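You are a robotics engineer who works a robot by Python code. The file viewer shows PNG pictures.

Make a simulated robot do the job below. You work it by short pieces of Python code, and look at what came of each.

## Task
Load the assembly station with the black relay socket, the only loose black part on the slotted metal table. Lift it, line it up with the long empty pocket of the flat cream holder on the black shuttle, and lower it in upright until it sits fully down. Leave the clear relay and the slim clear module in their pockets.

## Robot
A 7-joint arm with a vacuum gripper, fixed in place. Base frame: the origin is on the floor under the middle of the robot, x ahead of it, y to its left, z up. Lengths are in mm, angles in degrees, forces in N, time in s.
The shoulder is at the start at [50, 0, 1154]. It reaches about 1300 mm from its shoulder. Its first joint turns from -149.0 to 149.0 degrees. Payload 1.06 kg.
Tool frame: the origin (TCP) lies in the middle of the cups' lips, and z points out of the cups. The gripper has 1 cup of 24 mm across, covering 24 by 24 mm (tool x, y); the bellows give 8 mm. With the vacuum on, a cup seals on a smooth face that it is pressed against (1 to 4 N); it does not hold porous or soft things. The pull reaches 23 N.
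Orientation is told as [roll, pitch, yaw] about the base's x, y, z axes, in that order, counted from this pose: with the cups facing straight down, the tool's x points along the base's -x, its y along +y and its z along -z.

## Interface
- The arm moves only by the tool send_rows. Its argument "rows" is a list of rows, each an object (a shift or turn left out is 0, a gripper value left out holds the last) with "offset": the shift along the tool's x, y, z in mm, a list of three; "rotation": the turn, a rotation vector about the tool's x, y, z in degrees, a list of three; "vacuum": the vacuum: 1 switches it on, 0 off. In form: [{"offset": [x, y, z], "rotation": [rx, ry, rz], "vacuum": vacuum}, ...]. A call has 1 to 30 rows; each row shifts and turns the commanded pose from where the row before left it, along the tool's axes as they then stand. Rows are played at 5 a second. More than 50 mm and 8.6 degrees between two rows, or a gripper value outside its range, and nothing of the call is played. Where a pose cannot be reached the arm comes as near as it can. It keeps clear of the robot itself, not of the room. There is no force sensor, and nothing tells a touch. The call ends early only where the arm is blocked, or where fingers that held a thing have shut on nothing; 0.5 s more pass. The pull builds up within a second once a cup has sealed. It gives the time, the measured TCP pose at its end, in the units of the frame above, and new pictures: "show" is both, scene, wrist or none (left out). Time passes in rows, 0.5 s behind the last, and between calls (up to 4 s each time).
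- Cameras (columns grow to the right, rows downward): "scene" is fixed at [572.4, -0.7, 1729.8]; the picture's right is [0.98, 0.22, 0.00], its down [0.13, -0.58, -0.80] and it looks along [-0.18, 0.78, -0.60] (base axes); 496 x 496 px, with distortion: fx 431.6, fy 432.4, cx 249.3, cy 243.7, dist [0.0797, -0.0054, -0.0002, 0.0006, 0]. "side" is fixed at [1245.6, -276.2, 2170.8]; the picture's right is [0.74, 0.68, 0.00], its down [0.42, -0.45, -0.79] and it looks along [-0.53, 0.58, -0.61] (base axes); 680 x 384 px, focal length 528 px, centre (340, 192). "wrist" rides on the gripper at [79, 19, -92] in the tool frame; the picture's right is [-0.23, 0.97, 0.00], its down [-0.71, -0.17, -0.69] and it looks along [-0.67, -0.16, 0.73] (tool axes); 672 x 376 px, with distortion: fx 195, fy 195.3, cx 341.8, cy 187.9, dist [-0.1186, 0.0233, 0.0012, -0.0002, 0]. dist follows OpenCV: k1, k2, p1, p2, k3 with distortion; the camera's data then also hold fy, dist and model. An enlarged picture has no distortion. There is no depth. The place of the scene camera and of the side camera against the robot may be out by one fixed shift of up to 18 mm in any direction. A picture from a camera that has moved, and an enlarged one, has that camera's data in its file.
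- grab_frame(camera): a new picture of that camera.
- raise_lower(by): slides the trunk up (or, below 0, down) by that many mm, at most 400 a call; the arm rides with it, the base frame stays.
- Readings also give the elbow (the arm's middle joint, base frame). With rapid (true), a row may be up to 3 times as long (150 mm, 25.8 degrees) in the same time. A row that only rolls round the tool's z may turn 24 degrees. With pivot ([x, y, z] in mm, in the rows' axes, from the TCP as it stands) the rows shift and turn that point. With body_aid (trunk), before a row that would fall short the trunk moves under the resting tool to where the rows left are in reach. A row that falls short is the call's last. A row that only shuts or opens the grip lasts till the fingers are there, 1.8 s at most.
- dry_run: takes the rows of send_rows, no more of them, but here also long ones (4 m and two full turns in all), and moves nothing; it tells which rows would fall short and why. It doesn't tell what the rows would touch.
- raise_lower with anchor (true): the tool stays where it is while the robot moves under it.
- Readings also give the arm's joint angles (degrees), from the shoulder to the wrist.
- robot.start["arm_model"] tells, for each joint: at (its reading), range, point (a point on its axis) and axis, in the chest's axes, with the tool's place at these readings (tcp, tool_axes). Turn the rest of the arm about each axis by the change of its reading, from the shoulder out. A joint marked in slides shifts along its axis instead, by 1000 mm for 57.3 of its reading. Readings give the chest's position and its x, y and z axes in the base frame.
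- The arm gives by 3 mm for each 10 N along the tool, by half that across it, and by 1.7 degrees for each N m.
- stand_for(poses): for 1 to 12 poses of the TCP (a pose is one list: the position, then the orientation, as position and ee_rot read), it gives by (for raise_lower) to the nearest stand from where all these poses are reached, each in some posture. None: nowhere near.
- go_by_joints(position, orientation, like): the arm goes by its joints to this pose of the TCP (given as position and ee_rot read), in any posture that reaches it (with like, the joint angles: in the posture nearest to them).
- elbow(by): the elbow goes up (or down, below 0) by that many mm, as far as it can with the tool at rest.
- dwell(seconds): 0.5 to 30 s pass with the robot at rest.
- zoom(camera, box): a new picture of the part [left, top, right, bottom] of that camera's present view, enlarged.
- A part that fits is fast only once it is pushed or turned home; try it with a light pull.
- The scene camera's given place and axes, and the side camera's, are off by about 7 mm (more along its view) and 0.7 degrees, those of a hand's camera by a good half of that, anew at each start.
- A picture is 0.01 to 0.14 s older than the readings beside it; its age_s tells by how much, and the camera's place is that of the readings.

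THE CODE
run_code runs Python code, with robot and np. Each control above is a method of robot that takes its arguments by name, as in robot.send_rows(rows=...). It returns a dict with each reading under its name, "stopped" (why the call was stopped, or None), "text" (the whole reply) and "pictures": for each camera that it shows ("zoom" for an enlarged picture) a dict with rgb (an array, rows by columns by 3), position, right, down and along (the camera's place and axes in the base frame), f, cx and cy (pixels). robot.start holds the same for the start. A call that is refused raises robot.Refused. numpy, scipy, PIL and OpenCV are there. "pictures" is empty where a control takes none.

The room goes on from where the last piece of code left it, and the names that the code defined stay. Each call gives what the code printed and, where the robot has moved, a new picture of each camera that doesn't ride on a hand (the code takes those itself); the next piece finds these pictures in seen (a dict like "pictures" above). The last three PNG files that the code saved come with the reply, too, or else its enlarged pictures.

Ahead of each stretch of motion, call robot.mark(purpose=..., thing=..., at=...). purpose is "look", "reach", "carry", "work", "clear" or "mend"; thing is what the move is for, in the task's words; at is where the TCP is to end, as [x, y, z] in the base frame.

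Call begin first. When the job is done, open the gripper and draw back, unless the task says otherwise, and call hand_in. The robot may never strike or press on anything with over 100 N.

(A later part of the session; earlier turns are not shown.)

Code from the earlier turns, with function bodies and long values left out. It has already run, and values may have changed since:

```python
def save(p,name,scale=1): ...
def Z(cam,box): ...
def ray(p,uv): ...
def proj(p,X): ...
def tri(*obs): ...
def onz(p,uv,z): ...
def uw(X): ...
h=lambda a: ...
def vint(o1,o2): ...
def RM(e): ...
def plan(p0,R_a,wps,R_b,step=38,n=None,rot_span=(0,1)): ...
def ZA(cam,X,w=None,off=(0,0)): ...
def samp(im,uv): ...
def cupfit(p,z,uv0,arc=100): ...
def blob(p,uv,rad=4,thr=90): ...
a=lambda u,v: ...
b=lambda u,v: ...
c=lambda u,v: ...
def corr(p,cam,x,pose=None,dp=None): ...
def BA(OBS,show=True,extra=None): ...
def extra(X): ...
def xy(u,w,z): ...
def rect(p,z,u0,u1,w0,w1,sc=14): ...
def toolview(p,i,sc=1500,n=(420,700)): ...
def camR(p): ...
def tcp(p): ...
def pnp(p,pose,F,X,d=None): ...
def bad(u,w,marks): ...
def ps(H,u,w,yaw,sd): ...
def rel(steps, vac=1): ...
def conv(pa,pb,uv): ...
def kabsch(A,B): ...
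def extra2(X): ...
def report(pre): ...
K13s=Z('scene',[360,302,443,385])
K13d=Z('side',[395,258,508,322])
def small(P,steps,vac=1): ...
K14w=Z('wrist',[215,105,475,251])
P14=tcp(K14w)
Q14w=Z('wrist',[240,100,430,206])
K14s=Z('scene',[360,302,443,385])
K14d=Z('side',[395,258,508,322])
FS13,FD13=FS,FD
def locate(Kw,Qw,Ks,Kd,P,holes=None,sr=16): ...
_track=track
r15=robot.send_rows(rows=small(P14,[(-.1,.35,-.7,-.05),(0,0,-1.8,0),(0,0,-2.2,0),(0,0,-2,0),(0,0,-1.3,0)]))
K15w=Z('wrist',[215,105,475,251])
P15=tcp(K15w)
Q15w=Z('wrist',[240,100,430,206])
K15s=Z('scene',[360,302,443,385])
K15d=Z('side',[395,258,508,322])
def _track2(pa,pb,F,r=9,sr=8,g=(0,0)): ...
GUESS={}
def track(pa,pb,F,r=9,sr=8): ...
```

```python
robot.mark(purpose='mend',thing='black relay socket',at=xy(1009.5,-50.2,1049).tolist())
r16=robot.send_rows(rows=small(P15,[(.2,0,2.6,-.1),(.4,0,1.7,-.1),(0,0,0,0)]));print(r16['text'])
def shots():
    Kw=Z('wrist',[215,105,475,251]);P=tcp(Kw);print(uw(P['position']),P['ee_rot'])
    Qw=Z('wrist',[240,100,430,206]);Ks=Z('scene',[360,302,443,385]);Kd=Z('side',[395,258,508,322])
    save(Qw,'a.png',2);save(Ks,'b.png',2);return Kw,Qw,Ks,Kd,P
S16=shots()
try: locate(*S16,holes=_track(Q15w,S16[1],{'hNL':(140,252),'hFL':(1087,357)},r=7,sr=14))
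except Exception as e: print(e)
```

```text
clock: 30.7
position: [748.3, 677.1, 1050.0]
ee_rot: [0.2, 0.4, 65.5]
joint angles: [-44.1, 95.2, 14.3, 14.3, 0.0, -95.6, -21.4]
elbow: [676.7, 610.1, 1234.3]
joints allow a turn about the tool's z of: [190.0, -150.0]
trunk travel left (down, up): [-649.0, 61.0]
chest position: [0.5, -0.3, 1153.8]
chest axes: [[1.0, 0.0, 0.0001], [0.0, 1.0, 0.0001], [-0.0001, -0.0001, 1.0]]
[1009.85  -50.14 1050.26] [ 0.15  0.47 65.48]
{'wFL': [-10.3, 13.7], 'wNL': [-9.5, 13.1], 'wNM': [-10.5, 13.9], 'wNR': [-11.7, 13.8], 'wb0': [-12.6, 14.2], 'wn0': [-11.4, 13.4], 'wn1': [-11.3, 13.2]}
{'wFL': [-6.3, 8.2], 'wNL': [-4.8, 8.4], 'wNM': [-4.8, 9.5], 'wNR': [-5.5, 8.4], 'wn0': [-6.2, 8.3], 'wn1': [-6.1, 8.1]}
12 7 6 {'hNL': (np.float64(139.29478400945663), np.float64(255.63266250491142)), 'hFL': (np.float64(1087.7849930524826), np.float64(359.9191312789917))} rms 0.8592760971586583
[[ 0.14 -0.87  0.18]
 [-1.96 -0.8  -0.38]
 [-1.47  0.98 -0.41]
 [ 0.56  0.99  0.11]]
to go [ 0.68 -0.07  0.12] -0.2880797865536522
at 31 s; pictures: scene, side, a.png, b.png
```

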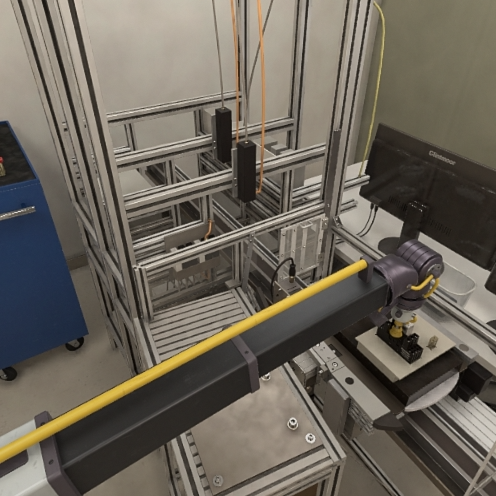

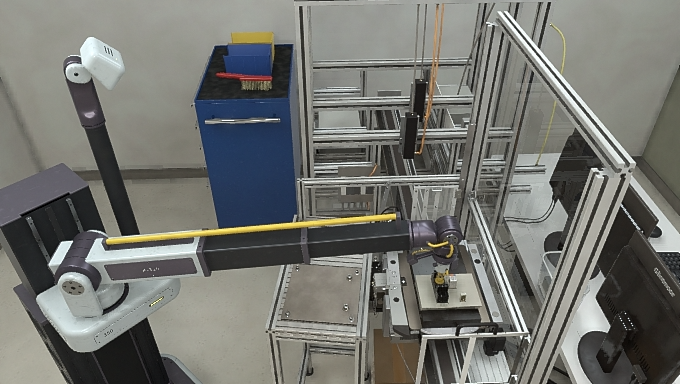

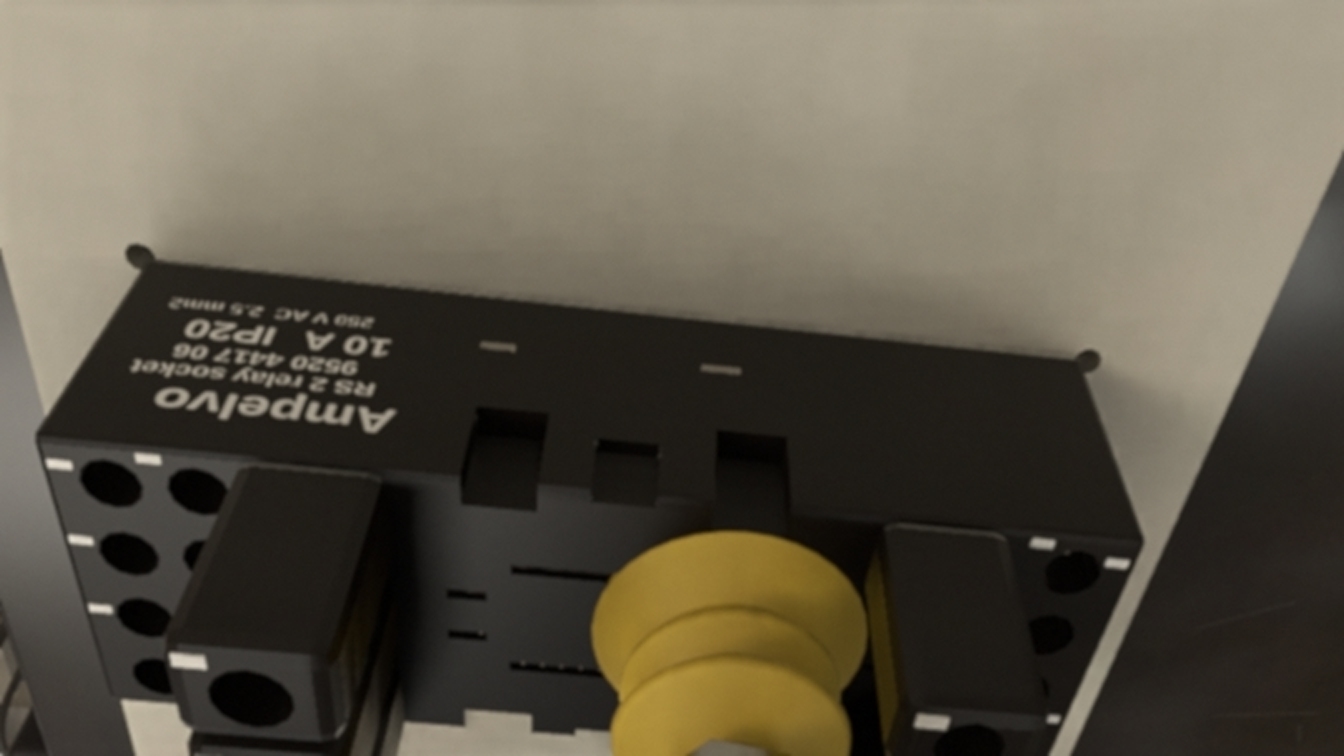

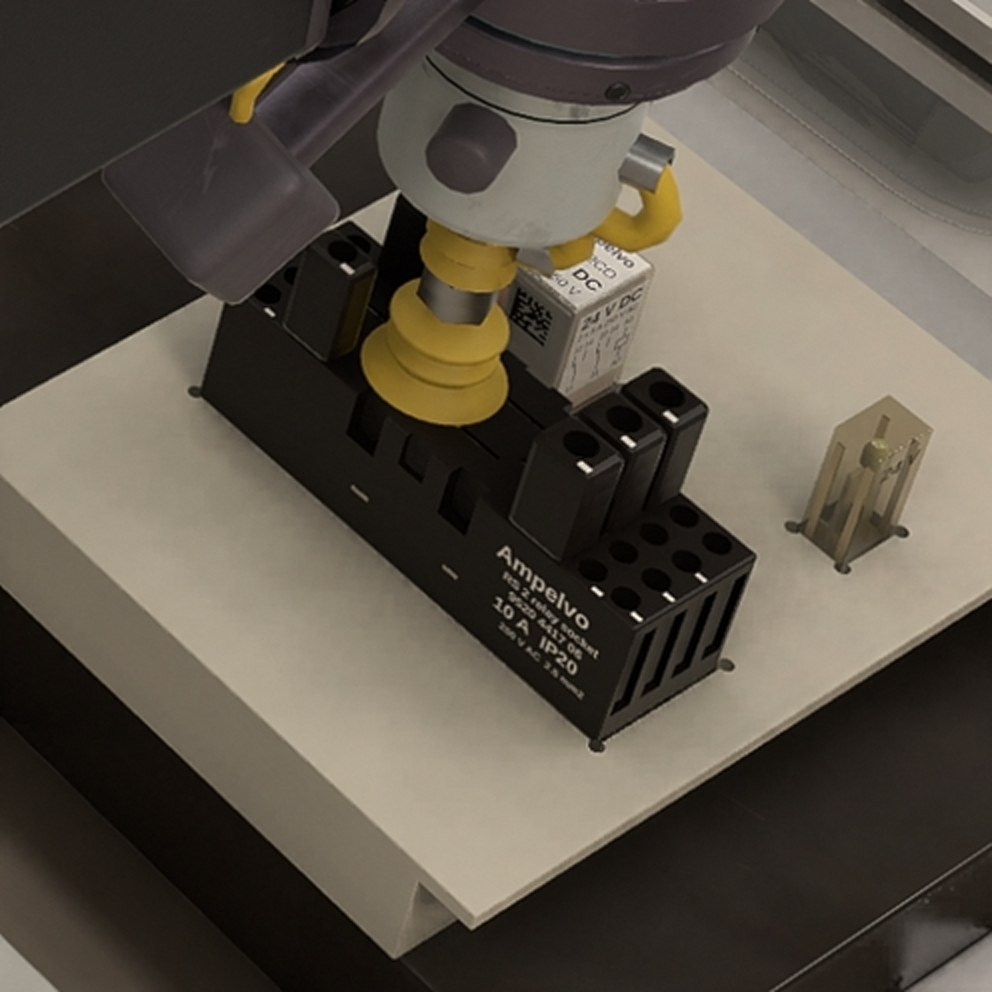

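```python
r17=robot.send_rows(rows=small(P15,[(.4,0,.7,-.05),(.4,0,0,0),(0,0,0,0)]));print(r17['text'])
S17=shots()
try: locate(*S17,holes=_track(Q15w,S17[1],{'hNL':(140,252),'hFL':(1087,357)},r=6,sr=14))
except Exception as e: print(e)
```

```text
clock: 31.4
position: [748.2, 677.0, 1050.2]
ee_rot: [0.1, 0.3, 65.5]
joint angles: [-44.1, 95.2, 14.3, 14.3, 0.0, -95.6, -21.4]
elbow: [675.8, 609.8, 1232.0]
joints allow a turn about the tool's z of: [190.0, -150.0]
trunk travel left (down, up): [-649.0, 61.0]
chest position: [0.6, -0.2, 1154.0]
chest axes: [[1.0, 0.0, 0.0], [0.0, 1.0, 0.0], [0.0, 0.0, 1.0]]
[1009.73  -50.08 1050.54] [ 0.13  0.41 65.47]
{'wFL': [-11.8, 13.8], 'wNL': [-10.8, 14.0], 'wNM': [-11.7, 13.7], 'wNR': [-12.6, 14.2], 'wb0': [-13.3, 13.7], 'wn0': [-12.2, 13.7], 'wn1': [-12.0, 13.7]}
{'wFL': [-7.4, 7.9], 'wNL': [-5.9, 8.2], 'wNM': [-6.1, 9.0], 'wNR': [-6.4, 8.5], 'wn0': [-6.6, 8.4], 'wn1': [-6.4, 8.2]}
12 7 6 {'hNL': (np.float64(140.20327392220497), np.float64(255.31693130731583)), 'hFL': (np.float64(1086.4341533184052), np.float64(359.0389077104628))} rms 0.869775882525491
[[ 0.17 -0.82  0.27]
 [-1.92 -0.75 -0.09]
 [-1.42  1.03 -0.2 ]
 [ 0.61  1.04  0.12]]
to go [ 0.64 -0.13 -0.03] -0.29141197418499587
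at 31 s; pictures: scene, side, a.png, b.png
```

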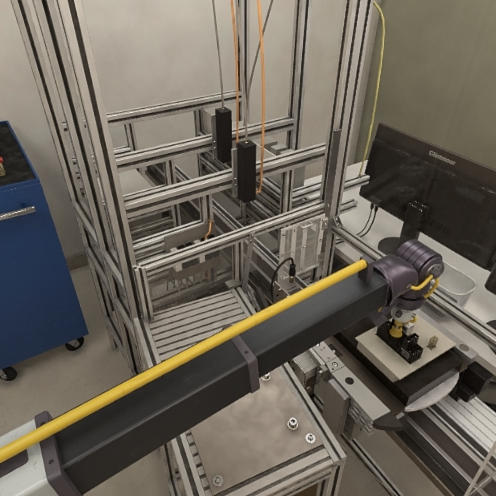

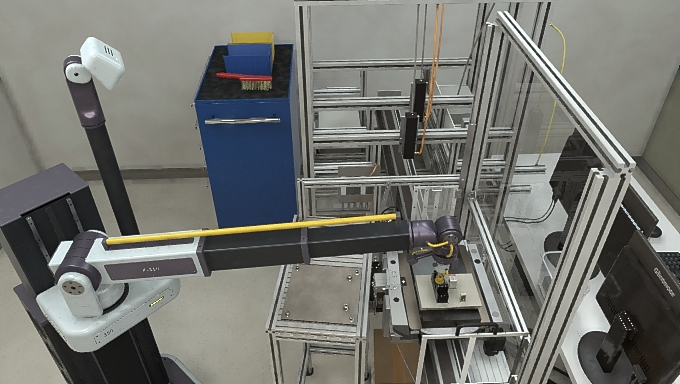

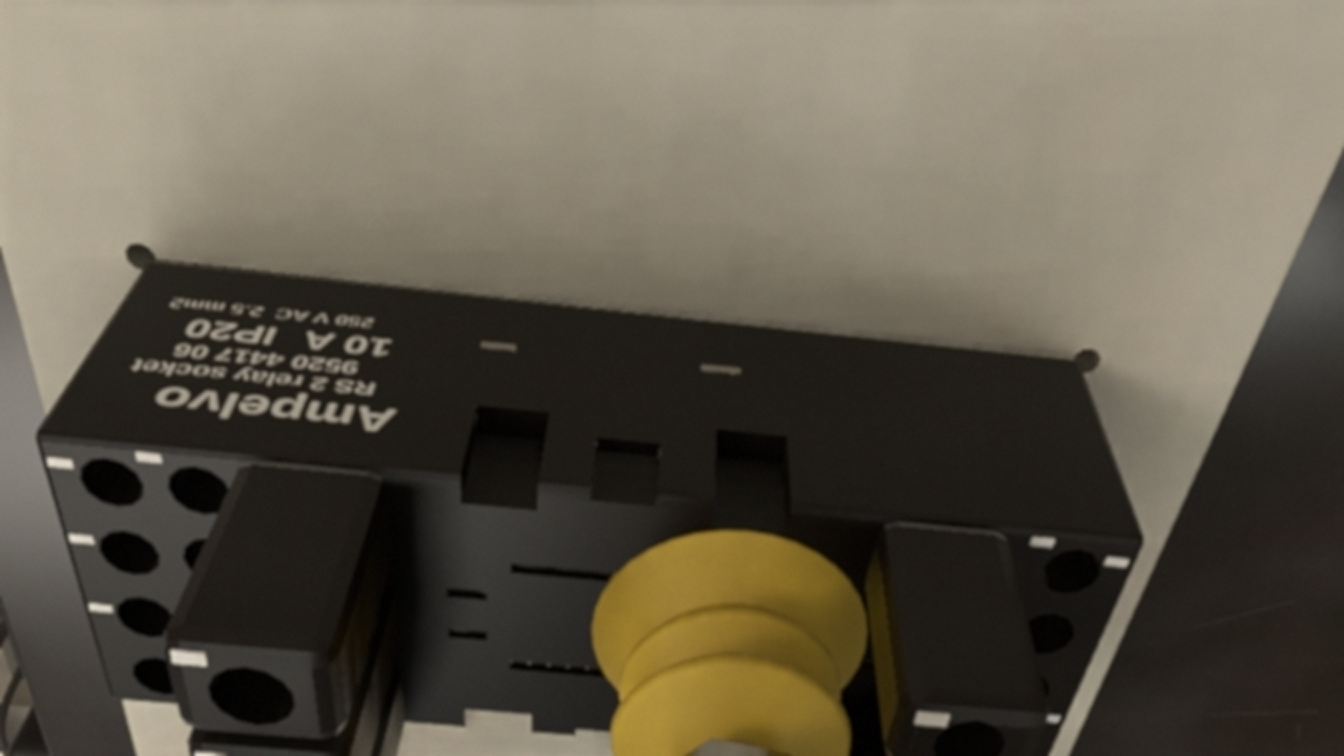

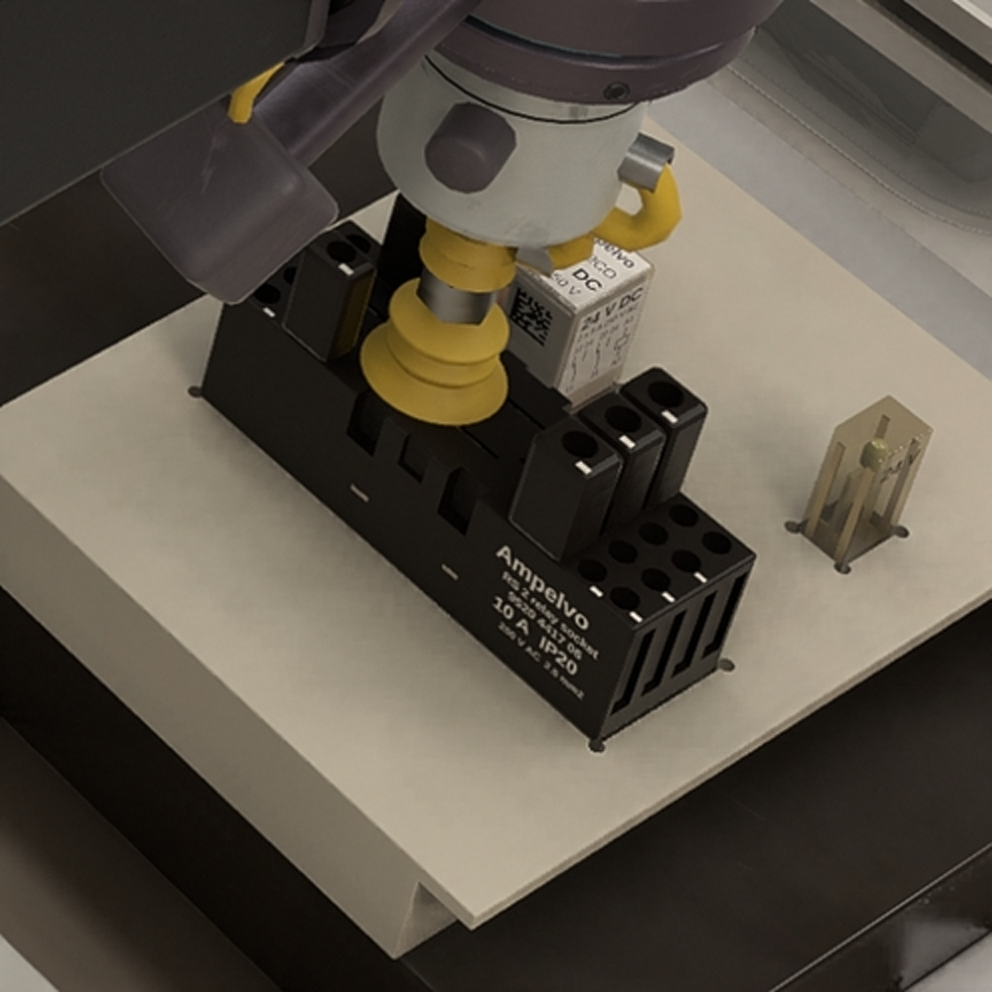

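```python
r18=robot.send_rows(rows=small(P15,[(.5,0,0,-.05),(.5,0,0,0),(0,0,0,0)]));print(r18['text'])
S18=shots()
try: locate(*S18,holes=_track(Q15w,S18[1],{'hNL':(140,252),'hFL':(1087,357)},r=6,sr=14))
except Exception as e: print(e)
```

```text
clock: 32.1
position: [750.3, 678.2, 1049.6]
ee_rot: [0.3, 0.3, 64.9]
joint angles: [-44.1, 95.1, 14.3, 14.3, 0.0, -95.5, -21.0]
elbow: [677.8, 611.0, 1230.0]
joints allow a turn about the tool's z of: [190.0, -150.0]
trunk travel left (down, up): [-649.0, 61.0]
chest position: [-0.0, 0.1, 1154.4]
chest axes: [[1.0, 0.0, 0.0], [0.0, 1.0, -0.0001], [0.0, 0.0001, 1.0]]
[1009.28  -51.12 1049.58] [ 0.25  0.35 64.97]
{'wFL': [-7.3, 18.3], 'wNL': [-8.4, 20.3], 'wNM': [-8.9, 20.9], 'wNR': [-8.2, 21.4], 'wb0': [-7.7, 17.9], 'wn0': [-10.1, 20.0], 'wn1': [-10.3, 20.2]}
{'wFL': [-2.4, 13.9], 'wNL': [-3.4, 14.1], 'wNM': [-3.1, 15.1], 'wNR': [-3.7, 14.8], 'wn0': [-4.2, 14.4], 'wn1': [-4.2, 14.3]}
12 7 6 {'hNL': (np.float64(137.27624505758286), np.float64(255.8874293640256)), 'hFL': (np.float64(1096.9742853492498), np.float64(352.72744062542915))} rms 0.8658244570131963
[[ 1.91 -1.1  -1.29]
 [-0.18 -1.38 -1.53]
 [-0.74  0.4  -1.8 ]
 [ 1.29  0.76 -1.59]]
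to go [-0.57  0.33  1.55] 0.3688020576676081
at 32 s; pictures: scene, side, a.png, b.png
```

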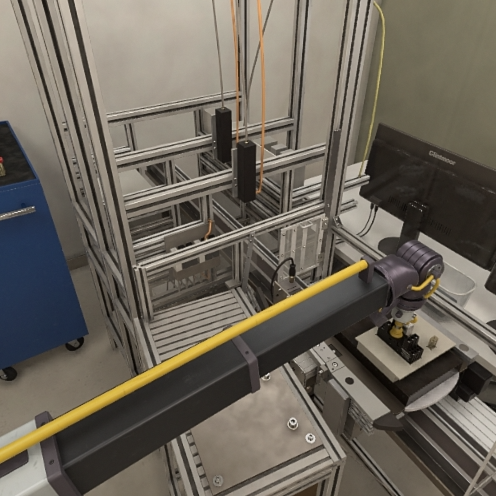

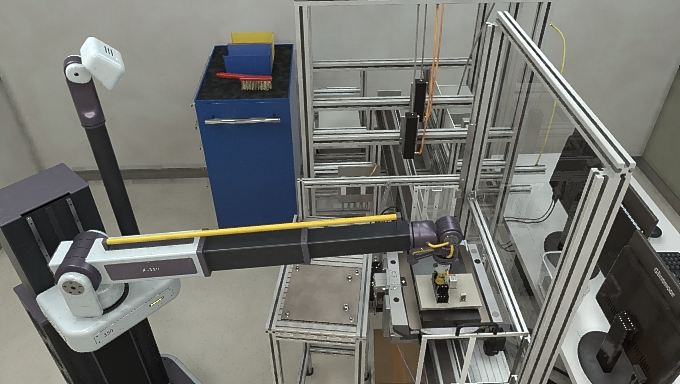

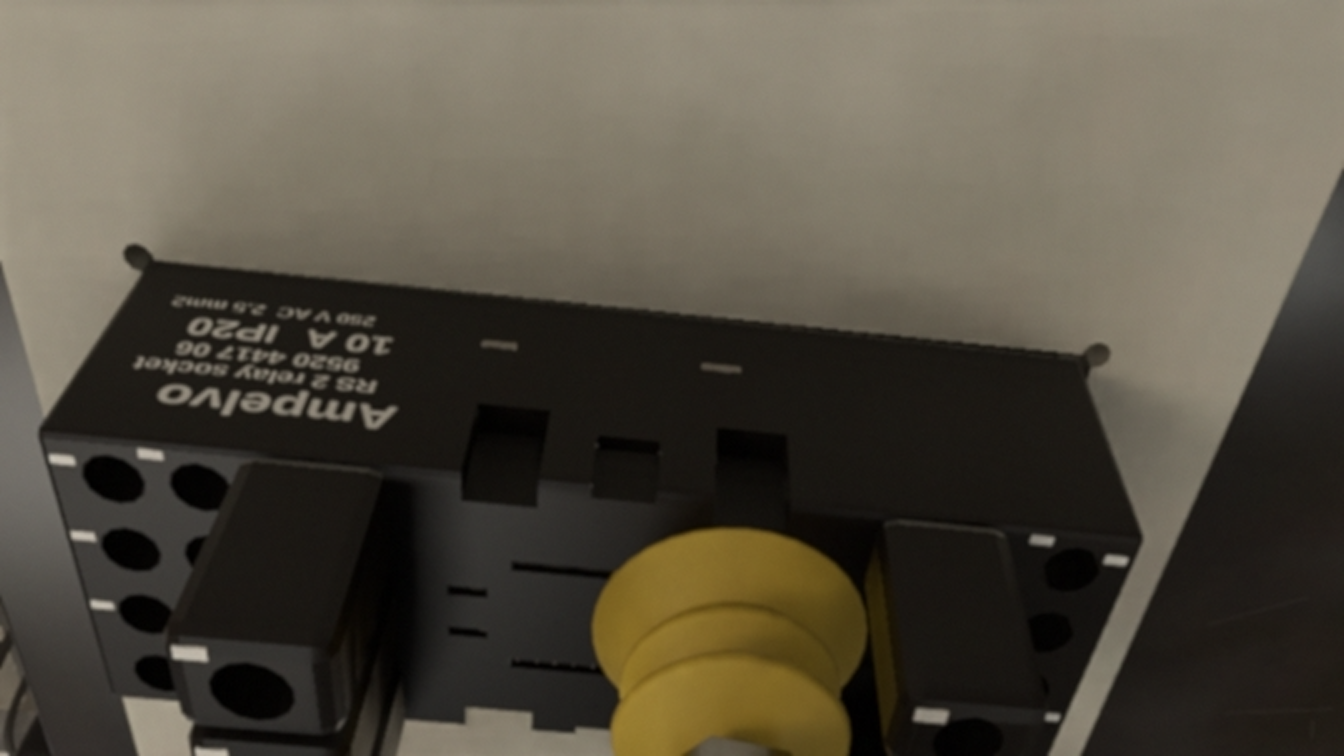

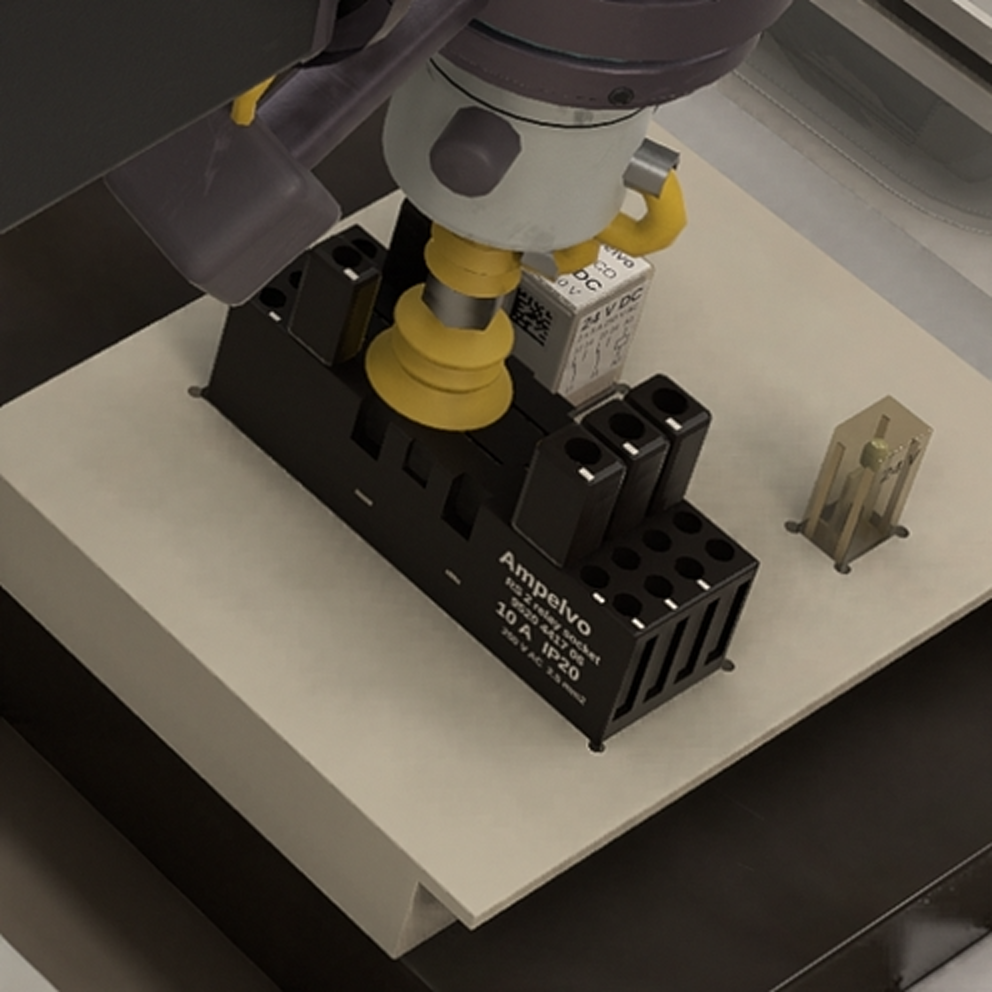

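```python
robot.mark(purpose='work',thing='black relay socket',at=xy(1009.3,-50.6,1046).tolist())
r19=robot.send_rows(rows=small(P15,[(-.2,.1,-1.5,0),(-.1,0,-1.7,0),(0,0,-1.4,0),(0,0,-.9,0)]));print(r19['text'])
S19=shots();GUESS.update(s=(-13,30),d=(-6,21))
try: locate(*S19,holes=_track(Q15w,S19[1],{'hNL':(140,252),'hFL':(1087,357)},r=6,sr=14))
except Exception as e: print(e)
```

```text
clock: 33.2
position: [749.1, 678.0, 1047.1]
ee_rot: [0.2, 0.2, 64.9]
joint angles: [-44.1, 95.0, 14.3, 14.3, 0.0, -95.2, -20.9]
elbow: [679.0, 609.8, 1232.5]
joints allow a turn about the tool's z of: [190.0, -150.0]
trunk travel left (down, up): [-649.0, 61.0]
chest position: [-0.4, -0.4, 1154.5]
chest axes: [[1.0, -0.0002, 0.0003], [0.0002, 1.0, 0.0004], [-0.0003, -0.0004, 1.0]]
[1009.96  -50.52 1047.24] [ 0.07  0.21 64.88]
{'wFL': [-11.6, 27.4], 'wNL': [-14.1, 28.1], 'wNM': [-14.2, 28.3], 'wNR': [-14.6, 28.4], 'wb0': [-11.8, 26.1], 'wn0': [-14.2, 27.7], 'wn1': [-14.4, 27.8]}
{'wFL': [-4.8, 20.0], 'wNL': [-5.7, 19.8], 'wNM': [-5.8, 20.0], 'wNR': [-5.9, 20.0], 'wn0': [-5.7, 19.6], 'wn1': [-5.8, 19.4]}
12 7 6 {'hNL': (np.float64(127.75032302737236), np.float64(266.35815808176994)), 'hFL': (np.float64(1100.4751670956612), np.float64(365.5620936155319))} rms 0.7473440111290843
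[[ 2.07 -0.96 -3.8 ]
 [-0.03 -1.22 -3.77]
 [-0.53  0.56 -3.66]
 [ 1.5   0.9  -3.73]]
to go [-0.75  0.18  3.74] 0.3340375606283317
at 33 s; pictures: scene, side, a.png, b.png
```

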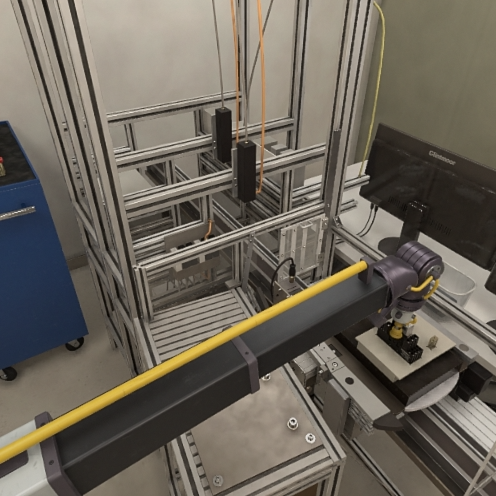

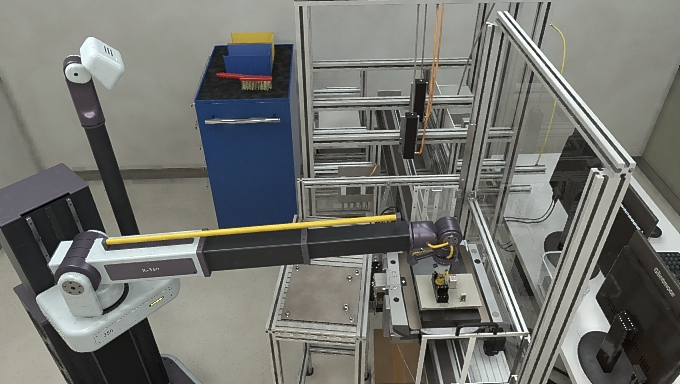

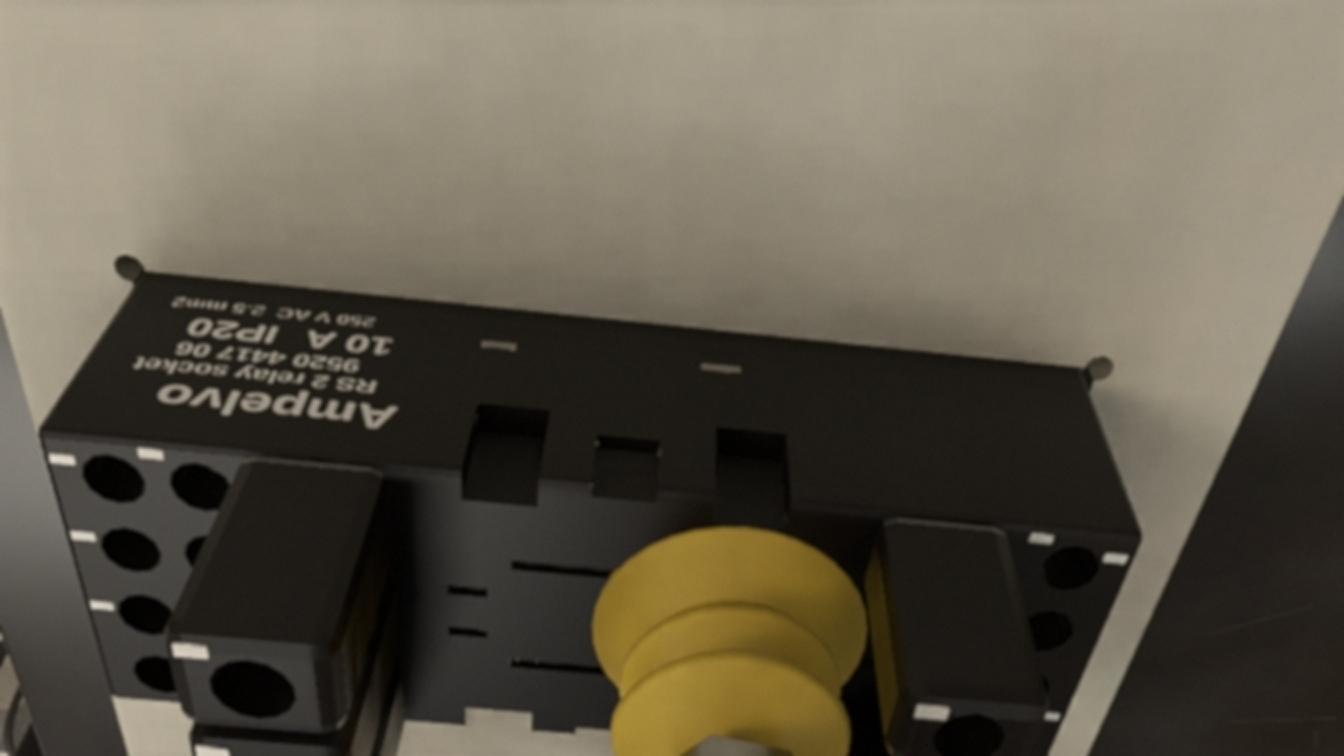

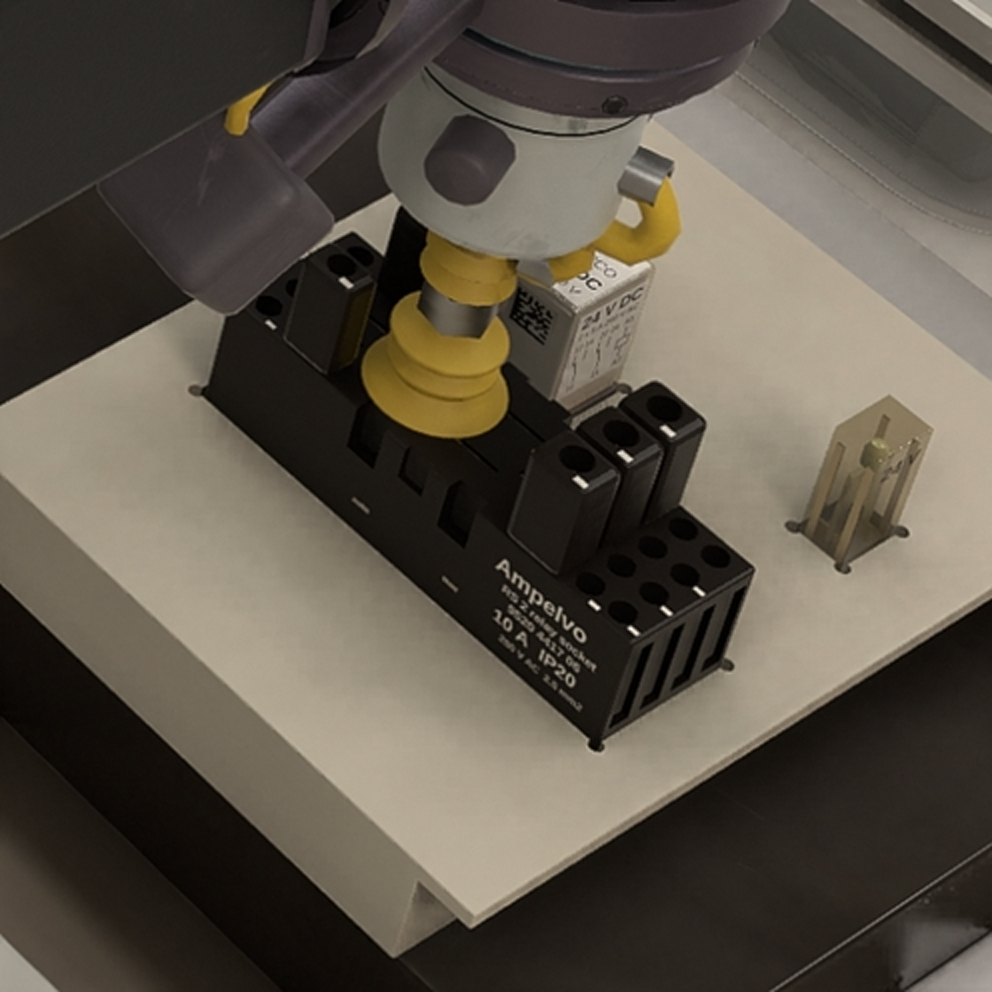

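```python
P19=S19[4]
steps=[(0,0,0,0),(0,0,0,0),(0,0,0,0),(0,0,1,0),(0,0,2,0),(0,0,4,0),(0,0,8,0),(0,0,14,0),(-1,0,22,0),(-8,0,28,0),(-16,0,24,0),(-16,0,14,0),(-8,0,5,0)]
rows=small(P19,steps,0)
dr=robot.dry_run(rows=rows)['text'];assert 'every row' in dr,dr
robot.mark(purpose='clear',thing='black relay socket',at=(P19['position']+xy(-49,0,119)).tolist())
r20=robot.send_rows(rows=rows);print(r20['text'])
Es=Z('scene',[360,302,443,385]);Ed=Z('side',[395,258,508,322]);Ew=Z('wrist',[255,90,425,185])
save(Es,'a.png',2);save(Ed,'b.png',2);save(Ew,'c.png',2)
track(K13s,Es,{k:v for k,v in FS13.items() if k[0]=='w'},r=6);track(K13d,Ed,{k:v for k,v in FD13.items() if k[0]=='w'},r=5);
```

```text
clock: 36.7
position: [715.1, 644.9, 1164.8]
ee_rot: [0.0, 0.1, 64.9]
joint angles: [-44.2, 102.4, 13.4, 13.4, 0.0, -102.6, -20.8]
elbow: [642.0, 578.1, 1335.7]
joints allow a turn about the tool's z of: [190.0, -150.0]
trunk travel left (down, up): [-649.0, 61.0]
chest position: [-0.0, 0.1, 1154.4]
chest axes: [[1.0, 0.0, 0.0], [0.0, 1.0, -0.0001], [0.0, 0.0001, 1.0]]
{'wFL': [-12.0, 27.7], 'wNL': [-13.9, 27.8], 'wNM': [-13.9, 27.8], 'wNR': [-14.3, 27.7], 'wb0': [-12.4, 26.4], 'wn0': [-14.6, 26.7], 'wn1': [-14.7, 26.8]}
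{'wFL': [-5.2, 19.2], 'wNL': [-5.1, 19.6], 'wNM': [-5.2, 19.5], 'wNR': [-5.2, 19.0], 'wn0': [-4.6, 19.8], 'wn1': [-4.5, 19.6]}
at 37 s; pictures: scene, side, a.png, b.png, c.png
```

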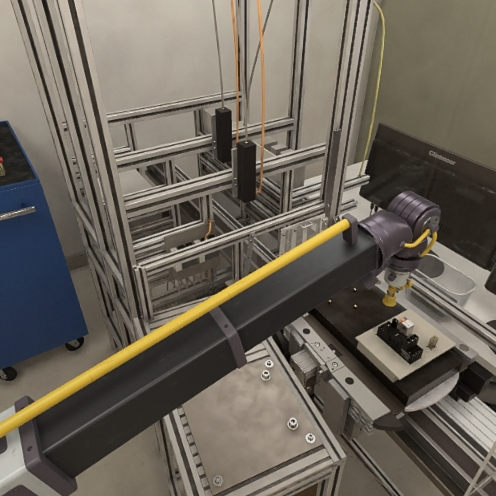

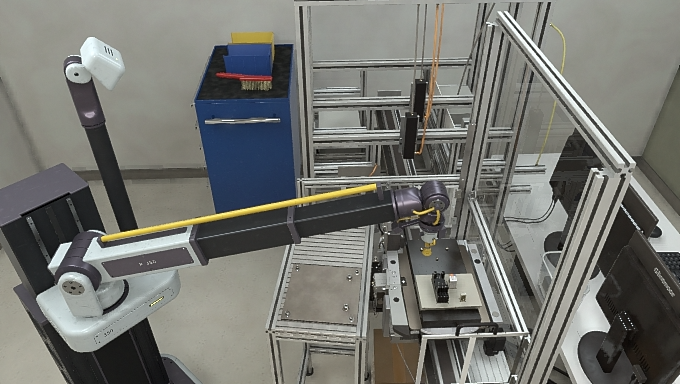

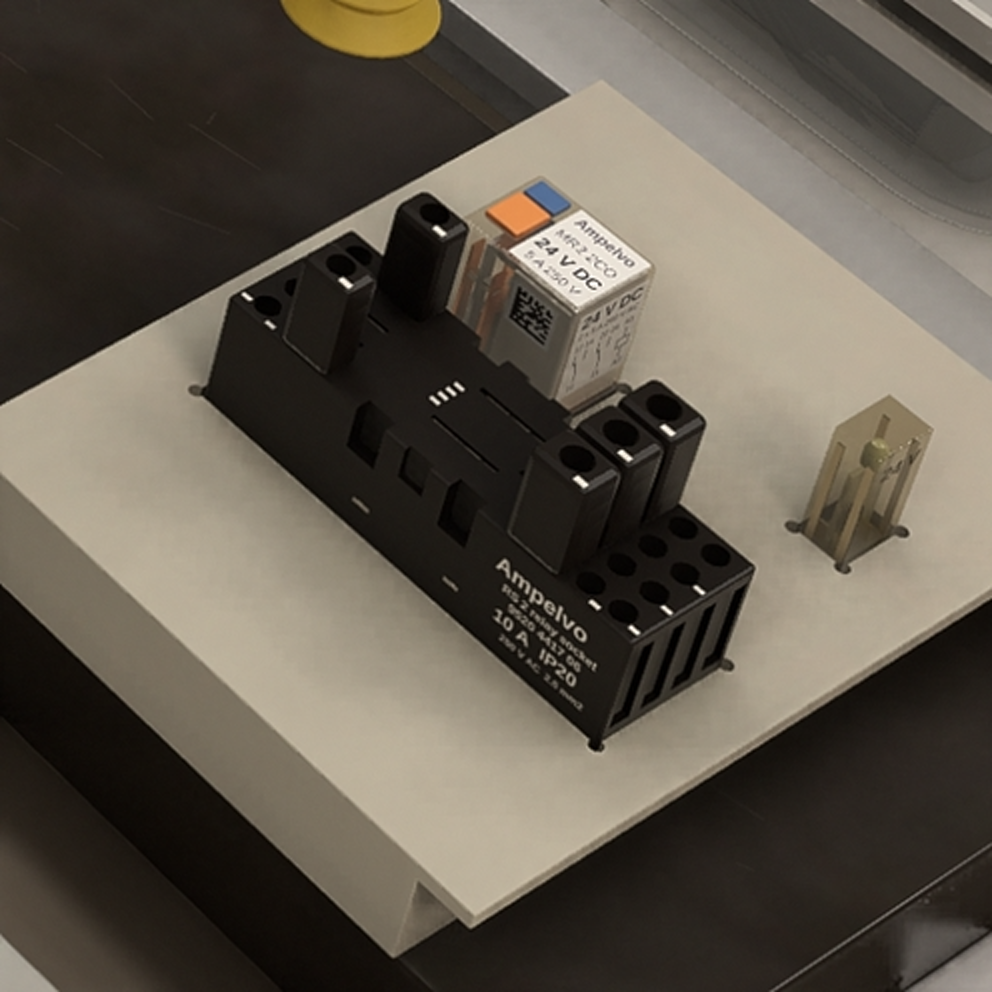

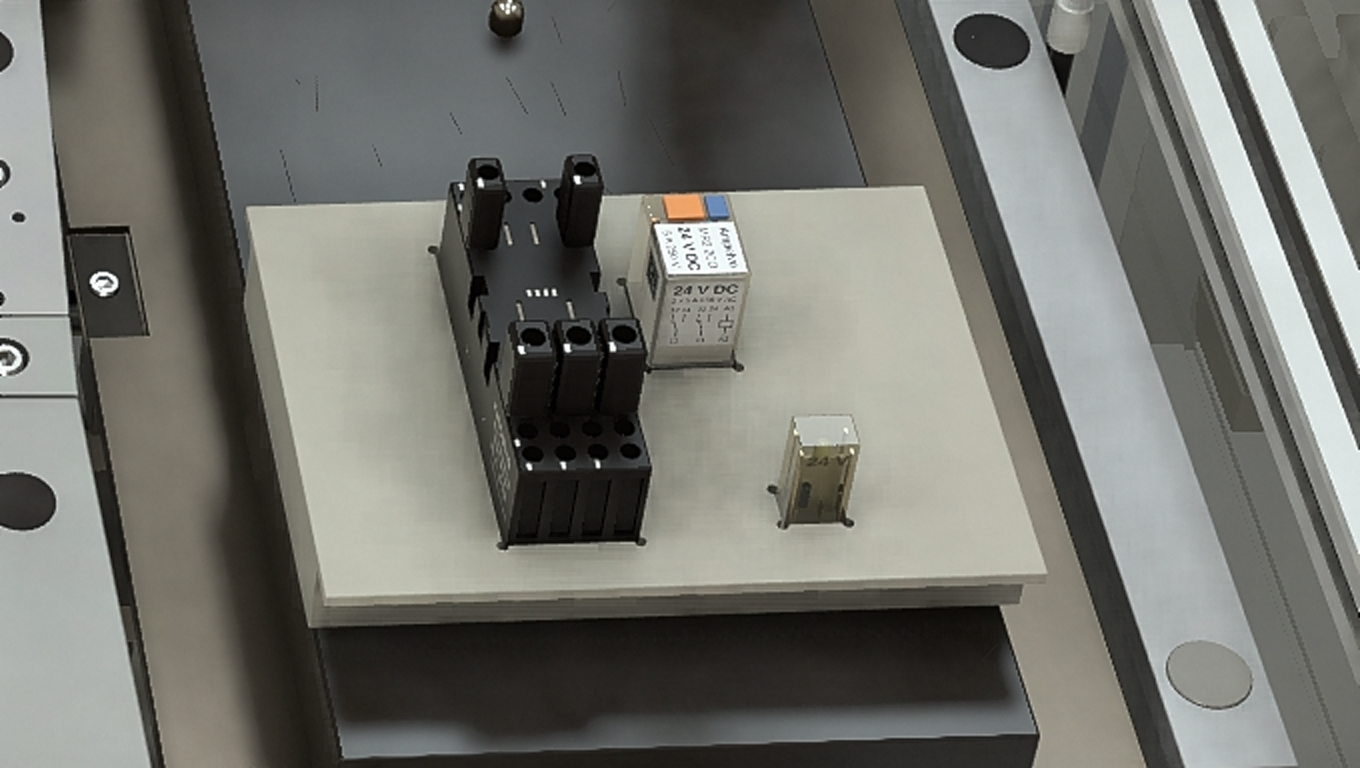

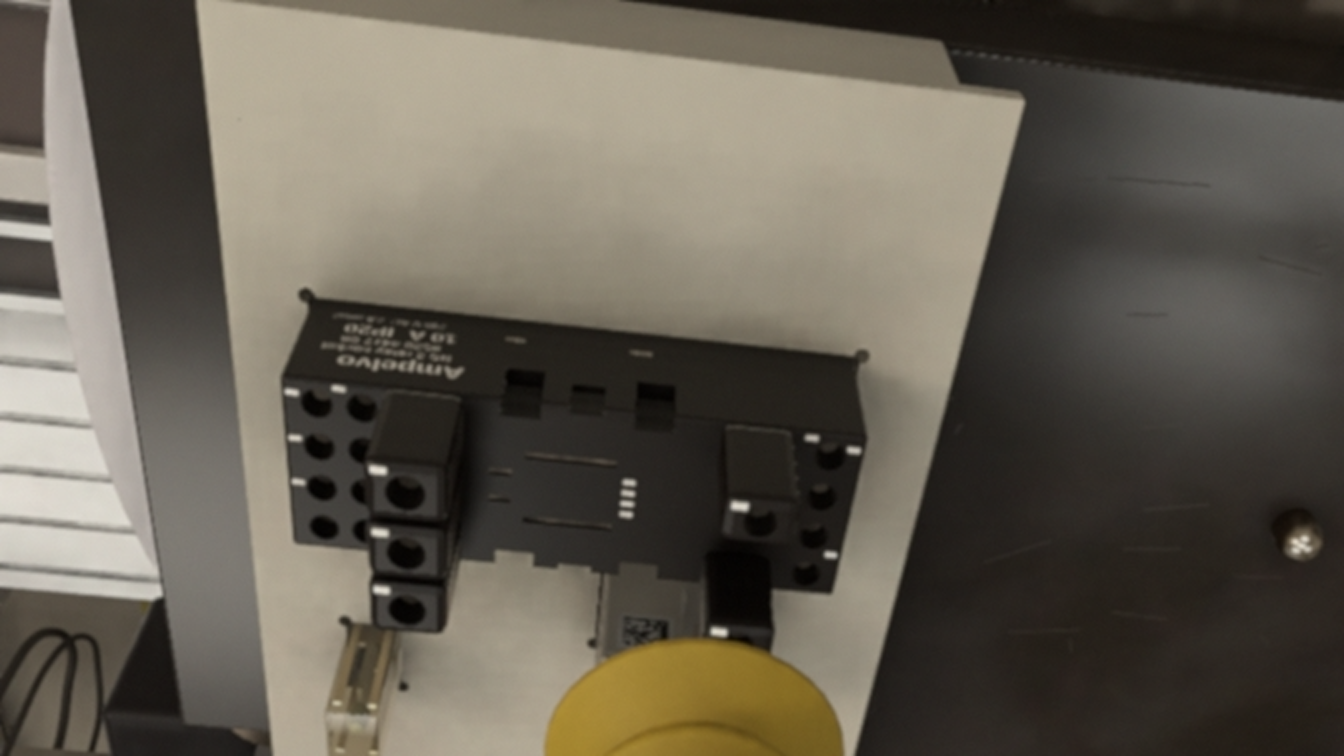

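Request:
hand_in()

```text
Handed in.
```

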